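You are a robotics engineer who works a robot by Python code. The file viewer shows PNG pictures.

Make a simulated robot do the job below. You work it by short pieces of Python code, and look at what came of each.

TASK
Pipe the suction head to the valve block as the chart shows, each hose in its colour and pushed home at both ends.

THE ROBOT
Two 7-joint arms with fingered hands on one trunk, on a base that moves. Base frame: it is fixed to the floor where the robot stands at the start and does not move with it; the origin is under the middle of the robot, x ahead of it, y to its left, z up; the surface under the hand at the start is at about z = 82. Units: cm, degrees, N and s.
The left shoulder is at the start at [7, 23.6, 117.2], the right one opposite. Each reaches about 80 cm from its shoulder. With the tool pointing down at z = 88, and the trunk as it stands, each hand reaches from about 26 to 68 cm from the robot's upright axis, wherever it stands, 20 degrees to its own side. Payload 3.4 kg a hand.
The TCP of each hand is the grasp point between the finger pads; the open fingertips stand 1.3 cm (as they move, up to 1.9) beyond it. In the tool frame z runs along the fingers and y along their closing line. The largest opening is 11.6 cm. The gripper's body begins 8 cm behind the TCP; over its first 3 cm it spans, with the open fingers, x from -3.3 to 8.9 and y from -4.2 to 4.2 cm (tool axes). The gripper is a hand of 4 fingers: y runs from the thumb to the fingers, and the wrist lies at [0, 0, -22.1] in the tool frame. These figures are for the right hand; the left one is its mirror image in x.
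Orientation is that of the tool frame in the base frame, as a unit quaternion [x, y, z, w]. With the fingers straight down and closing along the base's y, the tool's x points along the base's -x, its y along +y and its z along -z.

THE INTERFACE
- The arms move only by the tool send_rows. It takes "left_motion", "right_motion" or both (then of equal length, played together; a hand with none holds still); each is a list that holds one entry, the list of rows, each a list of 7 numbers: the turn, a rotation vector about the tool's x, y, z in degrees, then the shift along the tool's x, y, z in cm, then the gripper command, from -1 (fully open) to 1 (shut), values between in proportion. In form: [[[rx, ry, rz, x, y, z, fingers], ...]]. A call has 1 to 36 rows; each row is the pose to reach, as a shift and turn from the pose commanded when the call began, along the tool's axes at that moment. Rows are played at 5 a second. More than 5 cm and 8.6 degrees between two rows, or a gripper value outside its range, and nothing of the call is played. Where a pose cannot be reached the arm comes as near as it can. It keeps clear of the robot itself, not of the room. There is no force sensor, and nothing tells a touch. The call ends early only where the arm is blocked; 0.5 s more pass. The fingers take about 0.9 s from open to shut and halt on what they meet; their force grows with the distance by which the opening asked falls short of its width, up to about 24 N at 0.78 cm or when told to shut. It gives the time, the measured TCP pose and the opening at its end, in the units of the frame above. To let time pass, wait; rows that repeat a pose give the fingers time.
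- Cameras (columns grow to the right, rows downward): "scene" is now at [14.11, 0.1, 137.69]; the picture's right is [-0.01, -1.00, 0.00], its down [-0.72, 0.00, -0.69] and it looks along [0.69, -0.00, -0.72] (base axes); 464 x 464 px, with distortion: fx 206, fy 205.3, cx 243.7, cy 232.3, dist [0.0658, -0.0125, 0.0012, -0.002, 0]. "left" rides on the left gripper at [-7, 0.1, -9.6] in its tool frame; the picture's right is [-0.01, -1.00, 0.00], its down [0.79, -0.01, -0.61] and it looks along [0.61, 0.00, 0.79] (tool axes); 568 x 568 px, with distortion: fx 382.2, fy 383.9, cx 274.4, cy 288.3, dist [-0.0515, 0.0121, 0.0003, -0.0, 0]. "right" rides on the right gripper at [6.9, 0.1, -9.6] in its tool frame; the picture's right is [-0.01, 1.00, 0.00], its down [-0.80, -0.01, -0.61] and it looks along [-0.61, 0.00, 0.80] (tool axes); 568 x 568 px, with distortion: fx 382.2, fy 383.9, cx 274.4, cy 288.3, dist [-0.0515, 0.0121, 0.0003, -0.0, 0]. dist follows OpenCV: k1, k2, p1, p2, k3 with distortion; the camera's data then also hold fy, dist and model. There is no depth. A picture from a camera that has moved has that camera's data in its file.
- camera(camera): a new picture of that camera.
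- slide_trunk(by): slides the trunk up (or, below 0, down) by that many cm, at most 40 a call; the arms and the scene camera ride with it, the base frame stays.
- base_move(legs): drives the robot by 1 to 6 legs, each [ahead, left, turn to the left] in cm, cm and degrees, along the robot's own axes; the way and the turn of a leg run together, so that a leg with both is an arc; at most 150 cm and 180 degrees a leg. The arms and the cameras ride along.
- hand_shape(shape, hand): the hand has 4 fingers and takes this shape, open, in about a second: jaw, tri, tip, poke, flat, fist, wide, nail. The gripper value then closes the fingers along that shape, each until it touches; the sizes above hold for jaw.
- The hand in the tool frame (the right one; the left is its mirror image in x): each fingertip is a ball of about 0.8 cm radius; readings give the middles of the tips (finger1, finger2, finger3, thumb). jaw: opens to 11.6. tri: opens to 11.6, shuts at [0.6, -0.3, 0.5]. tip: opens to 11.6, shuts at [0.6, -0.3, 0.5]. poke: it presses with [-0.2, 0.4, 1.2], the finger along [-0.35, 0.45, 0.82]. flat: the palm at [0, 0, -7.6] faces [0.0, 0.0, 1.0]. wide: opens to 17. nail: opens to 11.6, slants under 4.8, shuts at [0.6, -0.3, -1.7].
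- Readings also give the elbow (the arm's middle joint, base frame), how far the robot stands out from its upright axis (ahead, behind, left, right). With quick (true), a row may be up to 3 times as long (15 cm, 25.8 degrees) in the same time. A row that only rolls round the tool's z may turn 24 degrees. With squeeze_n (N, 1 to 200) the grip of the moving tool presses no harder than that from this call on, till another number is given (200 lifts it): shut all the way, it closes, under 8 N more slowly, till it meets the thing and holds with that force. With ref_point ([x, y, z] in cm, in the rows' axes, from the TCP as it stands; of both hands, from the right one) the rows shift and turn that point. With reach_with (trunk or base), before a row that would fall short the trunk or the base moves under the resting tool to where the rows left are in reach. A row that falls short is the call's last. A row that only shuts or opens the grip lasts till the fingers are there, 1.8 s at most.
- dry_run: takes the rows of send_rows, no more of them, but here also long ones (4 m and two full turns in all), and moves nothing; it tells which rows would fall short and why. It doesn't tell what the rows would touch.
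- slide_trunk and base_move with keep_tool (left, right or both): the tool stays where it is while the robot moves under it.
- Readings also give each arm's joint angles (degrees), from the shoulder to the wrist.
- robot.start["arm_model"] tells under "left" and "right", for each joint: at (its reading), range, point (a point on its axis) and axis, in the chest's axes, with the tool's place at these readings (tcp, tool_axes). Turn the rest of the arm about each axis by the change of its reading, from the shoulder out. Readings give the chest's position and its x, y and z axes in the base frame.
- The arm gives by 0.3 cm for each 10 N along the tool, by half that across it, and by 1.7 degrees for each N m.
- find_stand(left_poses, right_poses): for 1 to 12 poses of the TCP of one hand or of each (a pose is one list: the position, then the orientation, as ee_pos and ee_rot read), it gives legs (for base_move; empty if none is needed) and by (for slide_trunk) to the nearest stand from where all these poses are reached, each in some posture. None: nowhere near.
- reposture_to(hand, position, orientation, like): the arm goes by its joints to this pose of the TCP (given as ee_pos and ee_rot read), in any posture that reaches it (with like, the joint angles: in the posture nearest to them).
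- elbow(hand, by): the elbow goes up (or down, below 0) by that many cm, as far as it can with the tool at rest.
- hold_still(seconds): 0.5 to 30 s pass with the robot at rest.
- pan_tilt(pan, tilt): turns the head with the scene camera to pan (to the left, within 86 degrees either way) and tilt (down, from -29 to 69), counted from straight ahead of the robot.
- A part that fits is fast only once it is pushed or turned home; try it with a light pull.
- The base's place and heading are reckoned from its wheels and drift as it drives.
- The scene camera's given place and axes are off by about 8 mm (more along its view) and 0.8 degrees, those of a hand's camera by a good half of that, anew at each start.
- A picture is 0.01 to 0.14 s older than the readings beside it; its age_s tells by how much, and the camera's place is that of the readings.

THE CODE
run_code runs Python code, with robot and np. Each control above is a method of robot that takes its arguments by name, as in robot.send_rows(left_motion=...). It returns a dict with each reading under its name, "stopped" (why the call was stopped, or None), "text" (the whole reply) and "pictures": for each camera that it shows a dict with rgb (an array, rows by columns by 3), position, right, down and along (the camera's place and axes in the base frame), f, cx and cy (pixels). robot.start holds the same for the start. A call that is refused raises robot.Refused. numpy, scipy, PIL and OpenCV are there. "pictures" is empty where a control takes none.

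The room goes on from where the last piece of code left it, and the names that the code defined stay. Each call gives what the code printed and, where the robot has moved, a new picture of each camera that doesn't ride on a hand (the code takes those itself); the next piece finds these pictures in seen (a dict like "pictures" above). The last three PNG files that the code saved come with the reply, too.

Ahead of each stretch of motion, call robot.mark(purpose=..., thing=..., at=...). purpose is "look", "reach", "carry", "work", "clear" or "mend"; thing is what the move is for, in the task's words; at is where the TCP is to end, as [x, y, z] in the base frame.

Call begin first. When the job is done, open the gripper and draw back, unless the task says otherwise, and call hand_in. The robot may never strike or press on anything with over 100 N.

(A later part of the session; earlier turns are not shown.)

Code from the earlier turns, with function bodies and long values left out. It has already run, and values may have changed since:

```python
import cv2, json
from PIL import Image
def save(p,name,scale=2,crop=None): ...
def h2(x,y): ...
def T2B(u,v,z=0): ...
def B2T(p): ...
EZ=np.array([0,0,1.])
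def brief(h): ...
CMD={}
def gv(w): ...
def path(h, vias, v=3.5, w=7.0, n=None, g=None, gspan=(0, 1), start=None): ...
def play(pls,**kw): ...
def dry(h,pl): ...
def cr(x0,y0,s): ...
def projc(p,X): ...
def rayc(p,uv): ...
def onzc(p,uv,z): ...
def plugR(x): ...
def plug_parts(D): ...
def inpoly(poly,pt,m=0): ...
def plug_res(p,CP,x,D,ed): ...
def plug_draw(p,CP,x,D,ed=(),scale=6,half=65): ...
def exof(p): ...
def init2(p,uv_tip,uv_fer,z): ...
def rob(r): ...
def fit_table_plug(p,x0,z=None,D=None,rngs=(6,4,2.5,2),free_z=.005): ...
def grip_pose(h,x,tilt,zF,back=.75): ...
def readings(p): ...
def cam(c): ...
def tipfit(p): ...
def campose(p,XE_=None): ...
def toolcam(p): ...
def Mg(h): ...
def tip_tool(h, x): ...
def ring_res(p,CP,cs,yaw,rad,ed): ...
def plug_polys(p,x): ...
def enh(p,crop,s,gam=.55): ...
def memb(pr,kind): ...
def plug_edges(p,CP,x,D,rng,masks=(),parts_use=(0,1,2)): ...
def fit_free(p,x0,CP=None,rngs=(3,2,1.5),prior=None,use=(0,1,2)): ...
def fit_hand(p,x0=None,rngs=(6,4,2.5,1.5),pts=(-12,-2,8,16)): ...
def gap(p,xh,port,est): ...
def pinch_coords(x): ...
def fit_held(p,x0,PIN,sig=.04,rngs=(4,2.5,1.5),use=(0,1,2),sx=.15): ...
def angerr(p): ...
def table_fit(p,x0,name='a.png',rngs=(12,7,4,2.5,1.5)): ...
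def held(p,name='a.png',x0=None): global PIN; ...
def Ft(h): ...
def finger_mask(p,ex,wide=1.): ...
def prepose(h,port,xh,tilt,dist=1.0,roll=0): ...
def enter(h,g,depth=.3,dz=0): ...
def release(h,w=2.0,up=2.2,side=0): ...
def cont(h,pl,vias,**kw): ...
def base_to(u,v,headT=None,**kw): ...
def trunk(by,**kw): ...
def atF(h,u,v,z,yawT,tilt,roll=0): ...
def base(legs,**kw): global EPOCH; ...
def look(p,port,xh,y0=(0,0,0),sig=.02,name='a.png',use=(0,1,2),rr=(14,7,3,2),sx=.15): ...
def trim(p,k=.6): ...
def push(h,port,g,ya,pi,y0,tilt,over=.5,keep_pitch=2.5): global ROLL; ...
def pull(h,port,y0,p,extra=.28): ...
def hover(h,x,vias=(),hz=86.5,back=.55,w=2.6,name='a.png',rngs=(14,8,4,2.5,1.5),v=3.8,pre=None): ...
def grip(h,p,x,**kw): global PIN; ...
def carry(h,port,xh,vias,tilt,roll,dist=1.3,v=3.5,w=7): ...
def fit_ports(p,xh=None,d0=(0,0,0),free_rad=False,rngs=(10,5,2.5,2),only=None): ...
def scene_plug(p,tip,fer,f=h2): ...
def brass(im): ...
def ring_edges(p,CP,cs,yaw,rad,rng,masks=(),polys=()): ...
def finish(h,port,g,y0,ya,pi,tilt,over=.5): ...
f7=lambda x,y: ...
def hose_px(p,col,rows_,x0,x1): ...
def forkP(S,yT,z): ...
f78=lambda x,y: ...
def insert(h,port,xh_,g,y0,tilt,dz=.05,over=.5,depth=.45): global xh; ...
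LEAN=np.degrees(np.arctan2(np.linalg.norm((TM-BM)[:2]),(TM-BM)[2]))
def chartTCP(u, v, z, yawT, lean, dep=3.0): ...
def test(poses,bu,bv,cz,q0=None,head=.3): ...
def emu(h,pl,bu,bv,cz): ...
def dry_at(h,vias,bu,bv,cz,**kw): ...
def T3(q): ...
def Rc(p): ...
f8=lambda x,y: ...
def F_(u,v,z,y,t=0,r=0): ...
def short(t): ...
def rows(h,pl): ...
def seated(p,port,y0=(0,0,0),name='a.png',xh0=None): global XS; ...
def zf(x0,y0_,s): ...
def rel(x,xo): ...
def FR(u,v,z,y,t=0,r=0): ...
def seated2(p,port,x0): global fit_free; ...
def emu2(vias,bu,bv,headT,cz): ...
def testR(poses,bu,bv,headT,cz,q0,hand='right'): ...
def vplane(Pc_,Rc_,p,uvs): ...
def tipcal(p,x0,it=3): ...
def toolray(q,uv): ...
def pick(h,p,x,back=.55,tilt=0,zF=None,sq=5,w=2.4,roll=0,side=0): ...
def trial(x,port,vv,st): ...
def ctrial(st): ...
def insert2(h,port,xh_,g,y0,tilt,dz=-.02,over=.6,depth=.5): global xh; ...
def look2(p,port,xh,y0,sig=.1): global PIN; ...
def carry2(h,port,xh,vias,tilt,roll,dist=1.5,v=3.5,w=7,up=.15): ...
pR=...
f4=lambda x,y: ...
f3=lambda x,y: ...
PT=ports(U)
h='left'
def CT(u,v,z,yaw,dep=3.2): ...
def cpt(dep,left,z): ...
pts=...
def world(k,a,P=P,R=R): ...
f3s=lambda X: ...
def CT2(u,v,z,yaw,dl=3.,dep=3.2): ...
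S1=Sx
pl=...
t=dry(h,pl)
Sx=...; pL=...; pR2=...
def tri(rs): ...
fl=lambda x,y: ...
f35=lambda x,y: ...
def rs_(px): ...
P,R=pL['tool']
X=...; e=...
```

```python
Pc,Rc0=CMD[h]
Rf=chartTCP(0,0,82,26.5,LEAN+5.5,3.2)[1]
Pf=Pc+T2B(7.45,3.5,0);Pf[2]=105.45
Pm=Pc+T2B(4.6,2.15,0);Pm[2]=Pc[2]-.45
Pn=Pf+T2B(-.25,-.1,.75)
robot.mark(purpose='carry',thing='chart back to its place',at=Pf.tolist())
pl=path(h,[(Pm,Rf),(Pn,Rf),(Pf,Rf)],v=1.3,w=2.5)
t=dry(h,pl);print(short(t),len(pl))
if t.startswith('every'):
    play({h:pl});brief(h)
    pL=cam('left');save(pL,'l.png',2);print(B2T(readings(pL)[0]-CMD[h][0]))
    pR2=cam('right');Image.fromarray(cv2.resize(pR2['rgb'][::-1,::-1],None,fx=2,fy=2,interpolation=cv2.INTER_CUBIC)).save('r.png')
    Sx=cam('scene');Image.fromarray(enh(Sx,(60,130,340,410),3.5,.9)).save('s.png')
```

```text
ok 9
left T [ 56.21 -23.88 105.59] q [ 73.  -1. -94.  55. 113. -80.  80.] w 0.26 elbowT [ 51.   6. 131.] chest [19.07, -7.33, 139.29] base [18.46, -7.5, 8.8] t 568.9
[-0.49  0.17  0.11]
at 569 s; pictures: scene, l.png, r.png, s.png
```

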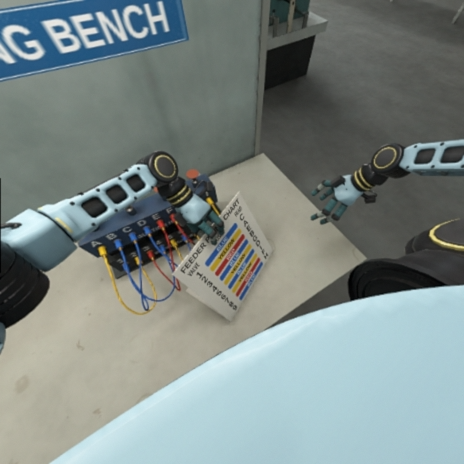

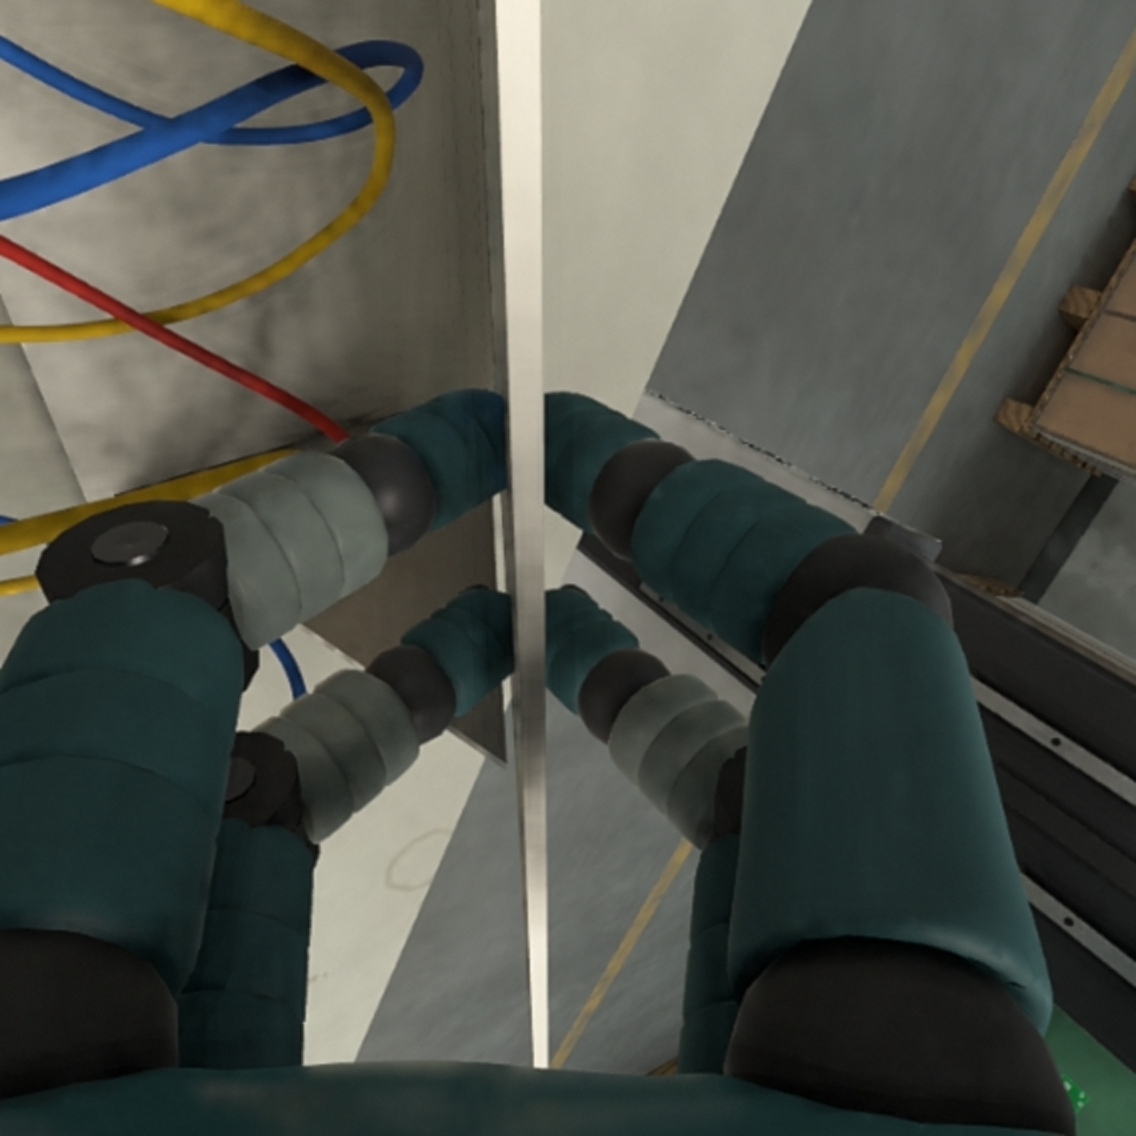

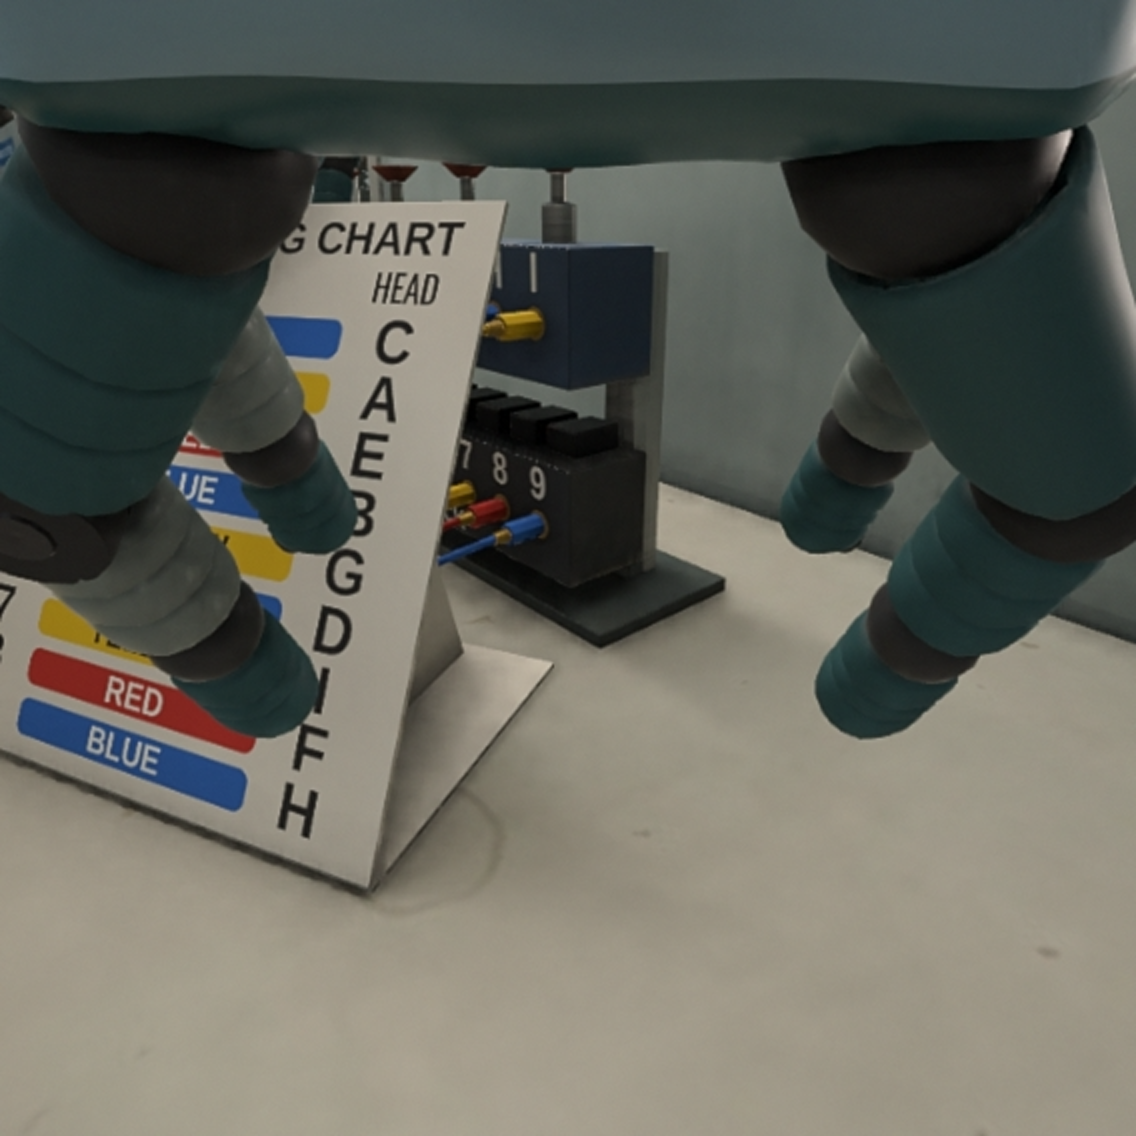

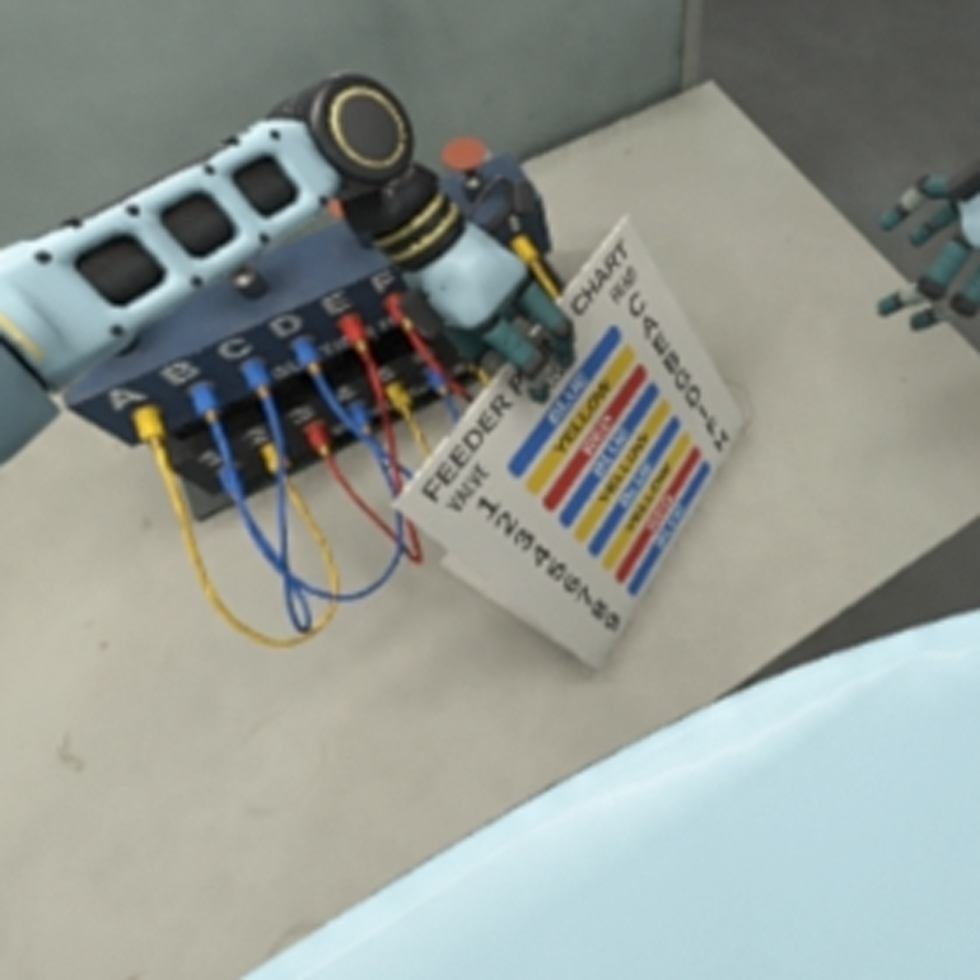

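```python
off=np.array([.4,-.4,0])
for nm,px in (('frontR',(370,889)),('rearR',(552,665))): print('right cam',nm,B2T(onzc(pR2,fl(*px),82.15))+off)
c={nm:B2T(onzc(Sx,f35(*px),z))-np.array([.1,0,0]) for nm,px,z in (('botL',(597,668),82.1),('botR',(747,420),82.1),('topL',(392,503),108.5),('topR',(627,215),108.5))}
print(c)
bm=(c['botL']+c['botR'])/2;tm=(c['topL']+c['topR'])/2;e=c['botL']-c['botR']
print('bottom mid',bm,'moved',np.linalg.norm(bm[:2]-[45.8,-28.15]),'top mid',tm,'moved',np.linalg.norm(tm[:2]-[60.2,-22.85]),'yaw',np.degrees(np.arctan2(-e[0],e[1])))
X,e=tri([rayc(pR2,fl(370,889)),rayc(Sx,f35(747,420))]);print(B2T(X),e)
```

```text
right cam frontR [ 51.29 -43.55  82.15]
right cam rearR [ 68.28 -35.25  82.15]
{'botL': array([ 38.32, -16.87,  82.1 ]), 'botR': array([ 51.47, -44.18,  82.1 ]), 'topL': array([ 51.3 , -10.08, 108.5 ]), 'topR': array([ 64.62, -37.03, 108.5 ])}
bottom mid [ 44.89 -30.52  82.1 ] moved 2.53857638289556 top mid [ 57.96 -23.55 108.5 ] moved 2.347740348221474 yaw 25.719904316734457
[ 50.96 -43.8   82.97] [0.33, 0.33]
at 569 s; pictures: none, as the robot has not moved
```

```python
P,R=CMD[h];P=P-EZ*.2
up=-chartTCP(0,0,82,25.7,LEAN,3.2)[1][:,2]
pre=[(P,R,1.),(P,R,gv(1.5)),(P+up*.2,R,gv(3.5)),(P+up*1.2,R,gv(4.5))]
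Re=chartTCP(0,0,82,5,10,3.2)[1];Rm=chartTCP(0,0,82,15,22,3.2)[1]
pl=cont(h,pre,[(P+up*7.5,R),(T2B(59,-12,119),Rm),(T2B(54,12,124),Re)],v=4,w=6,g=gv(9),gspan=(.3,.9))
t=dry(h,pl);print(short(t),len(pl))
if t.startswith('every'):
    robot.mark(purpose='clear',thing='chart',at=pl[-1][0].tolist())
    play({h:pl});brief(h)
    pL=cam('left');save(pL,'l.png',2)
    pR2=cam('right');Image.fromarray(cv2.resize(pR2['rgb'][::-1,::-1],None,fx=2,fy=2,interpolation=cv2.INTER_CUBIC)).save('r.png')
    Sx=cam('scene');Image.fromarray(enh(Sx,(60,130,300,370),5,.8)).save('s.png')
```

```text
ok 18
left T [ 54.25  12.42 123.86] q [  97.   71.  -86.  122.  107. -102.   61.] w 9.05 elbowT [ 38.  36. 141.] chest [18.93, -7.11, 139.47] base [18.46, -7.5, 8.8] t 573.5
at 574 s; pictures: scene, l.png, r.png, s.png
```

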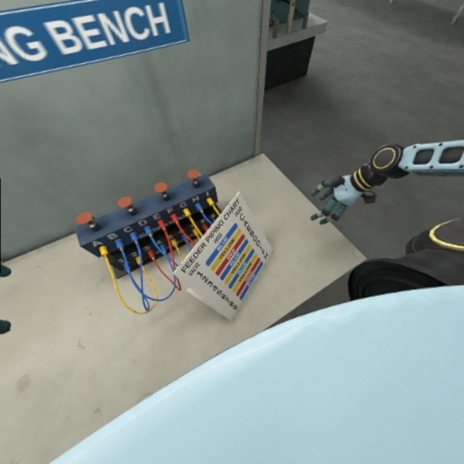

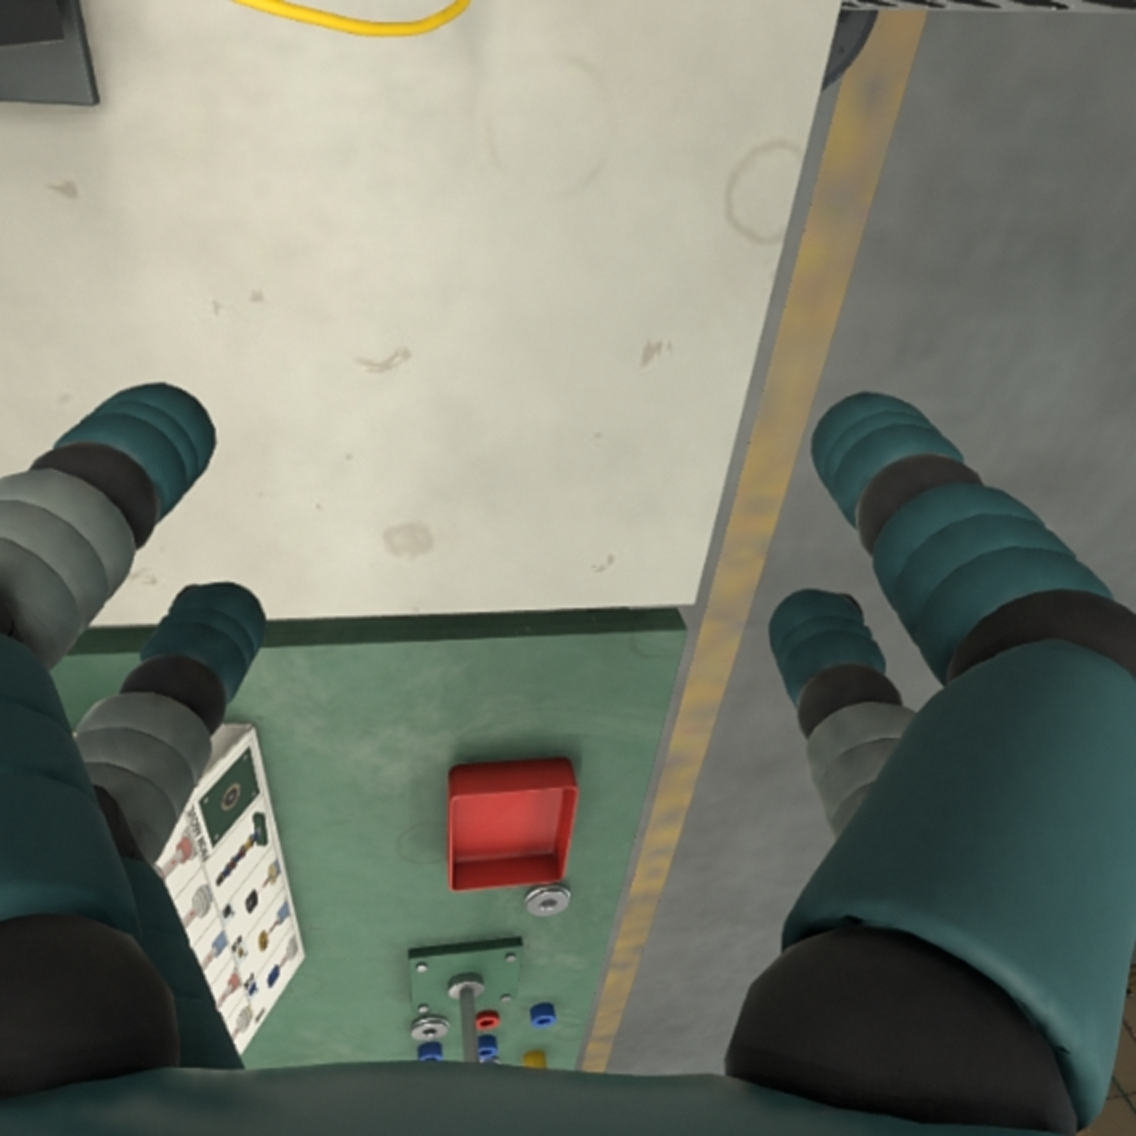

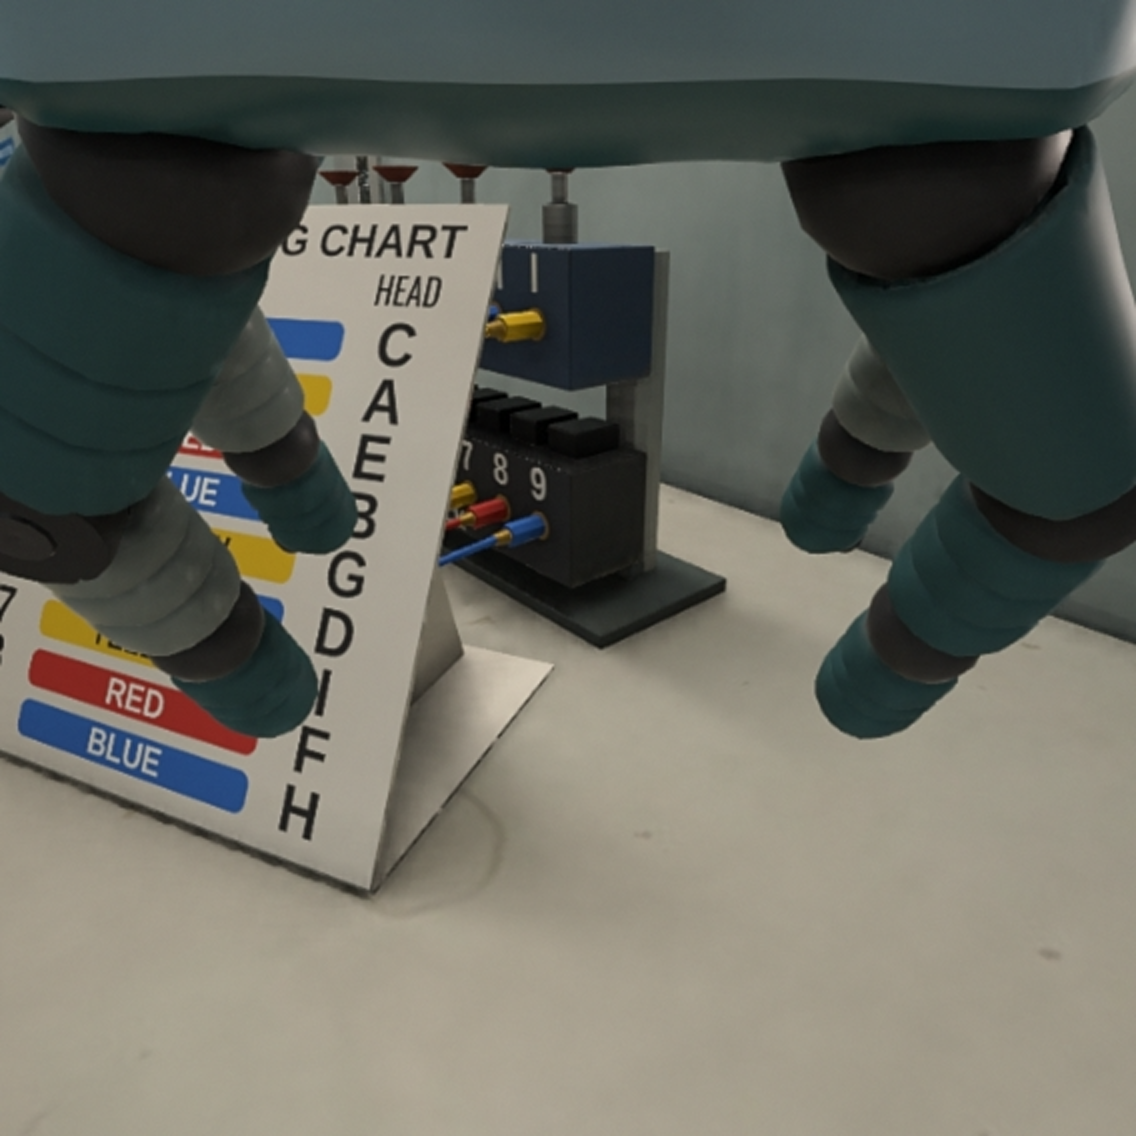

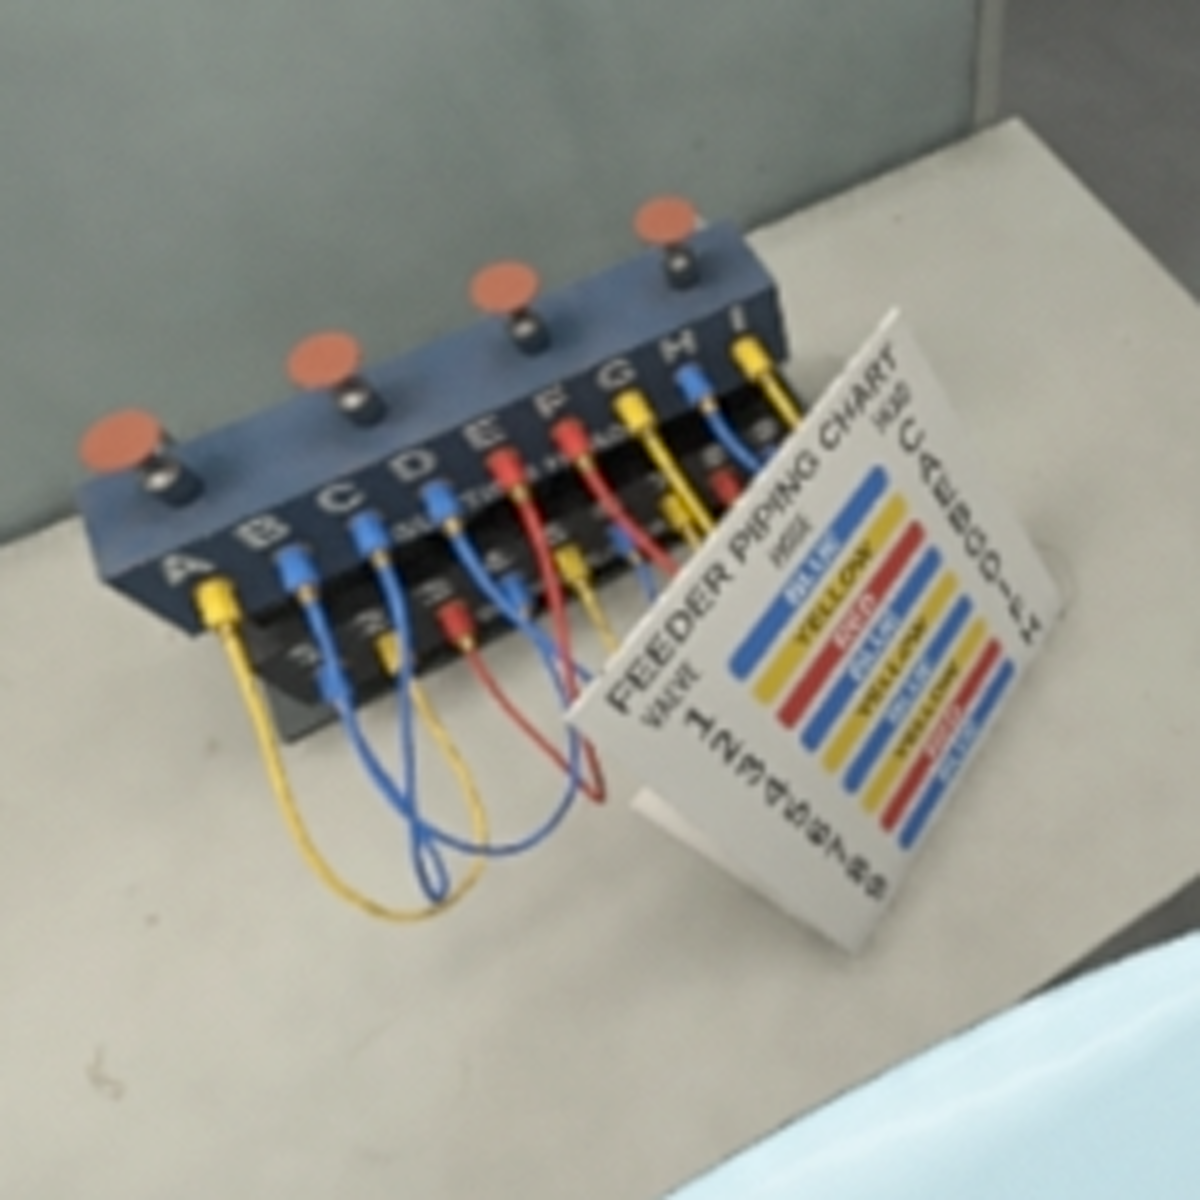

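```python
fr=[cam('scene')['rgb'].astype(float) for _ in range(4)];avg=dict(Sx);avg['rgb']=np.mean(fr,0).astype(np.uint8)
a=enh(S1,(90,188,230,285),8,.7);b=enh(avg,(90,188,230,285),8,.7)
Image.fromarray(np.vstack([a,b])).save('a.png')
r2=cam('right')
Image.fromarray(np.hstack([enh(pR,(280,285,420,440),5,.7)[::-1,::-1],enh(r2,(280,285,420,440),5,.7)[::-1,::-1]])).save('b.png')
for nm,px in (('frontR',(371,890)),('rearR',(553,666))): print(nm,B2T(onzc(r2,fl(*px),82.15))+off)
```

```text
frontR [ 51.3  -43.52  82.15]
rearR [ 68.34 -35.21  82.15]
at 574 s; pictures: a.png, b.png
```

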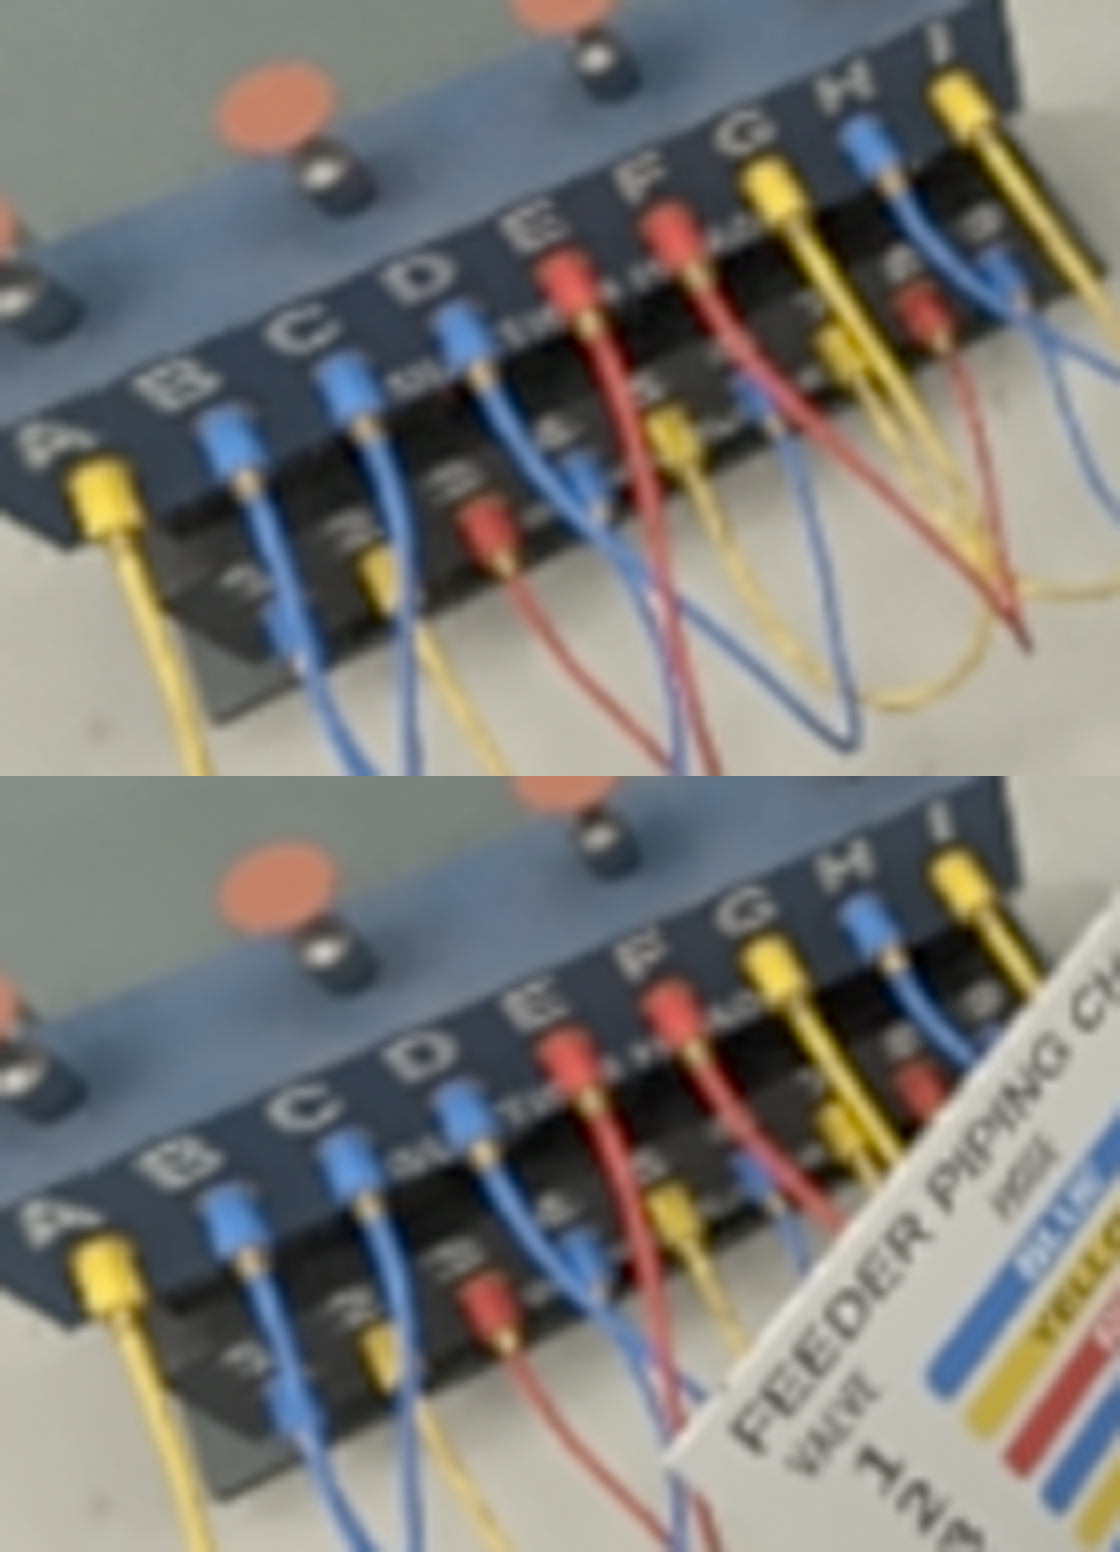

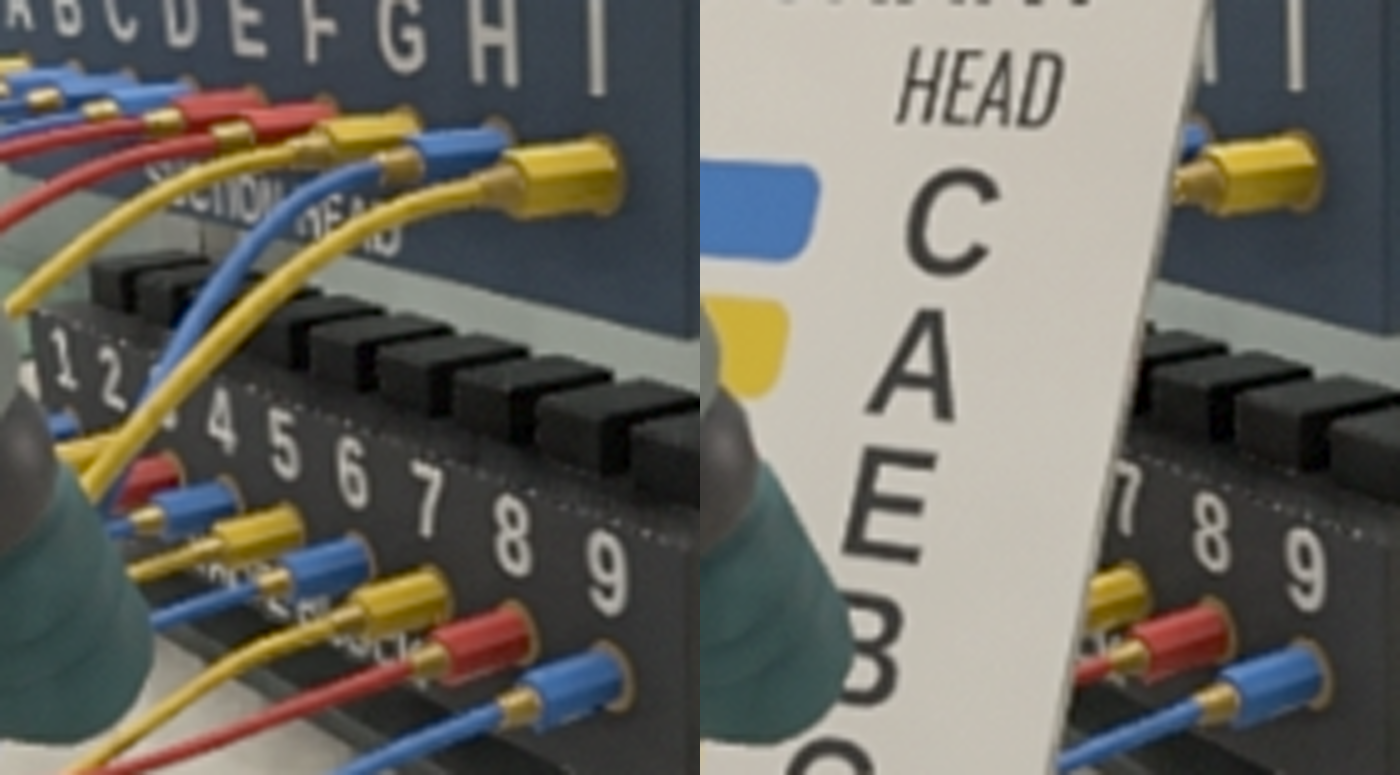

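Request:
hand_in()

```text
Handed in.
```

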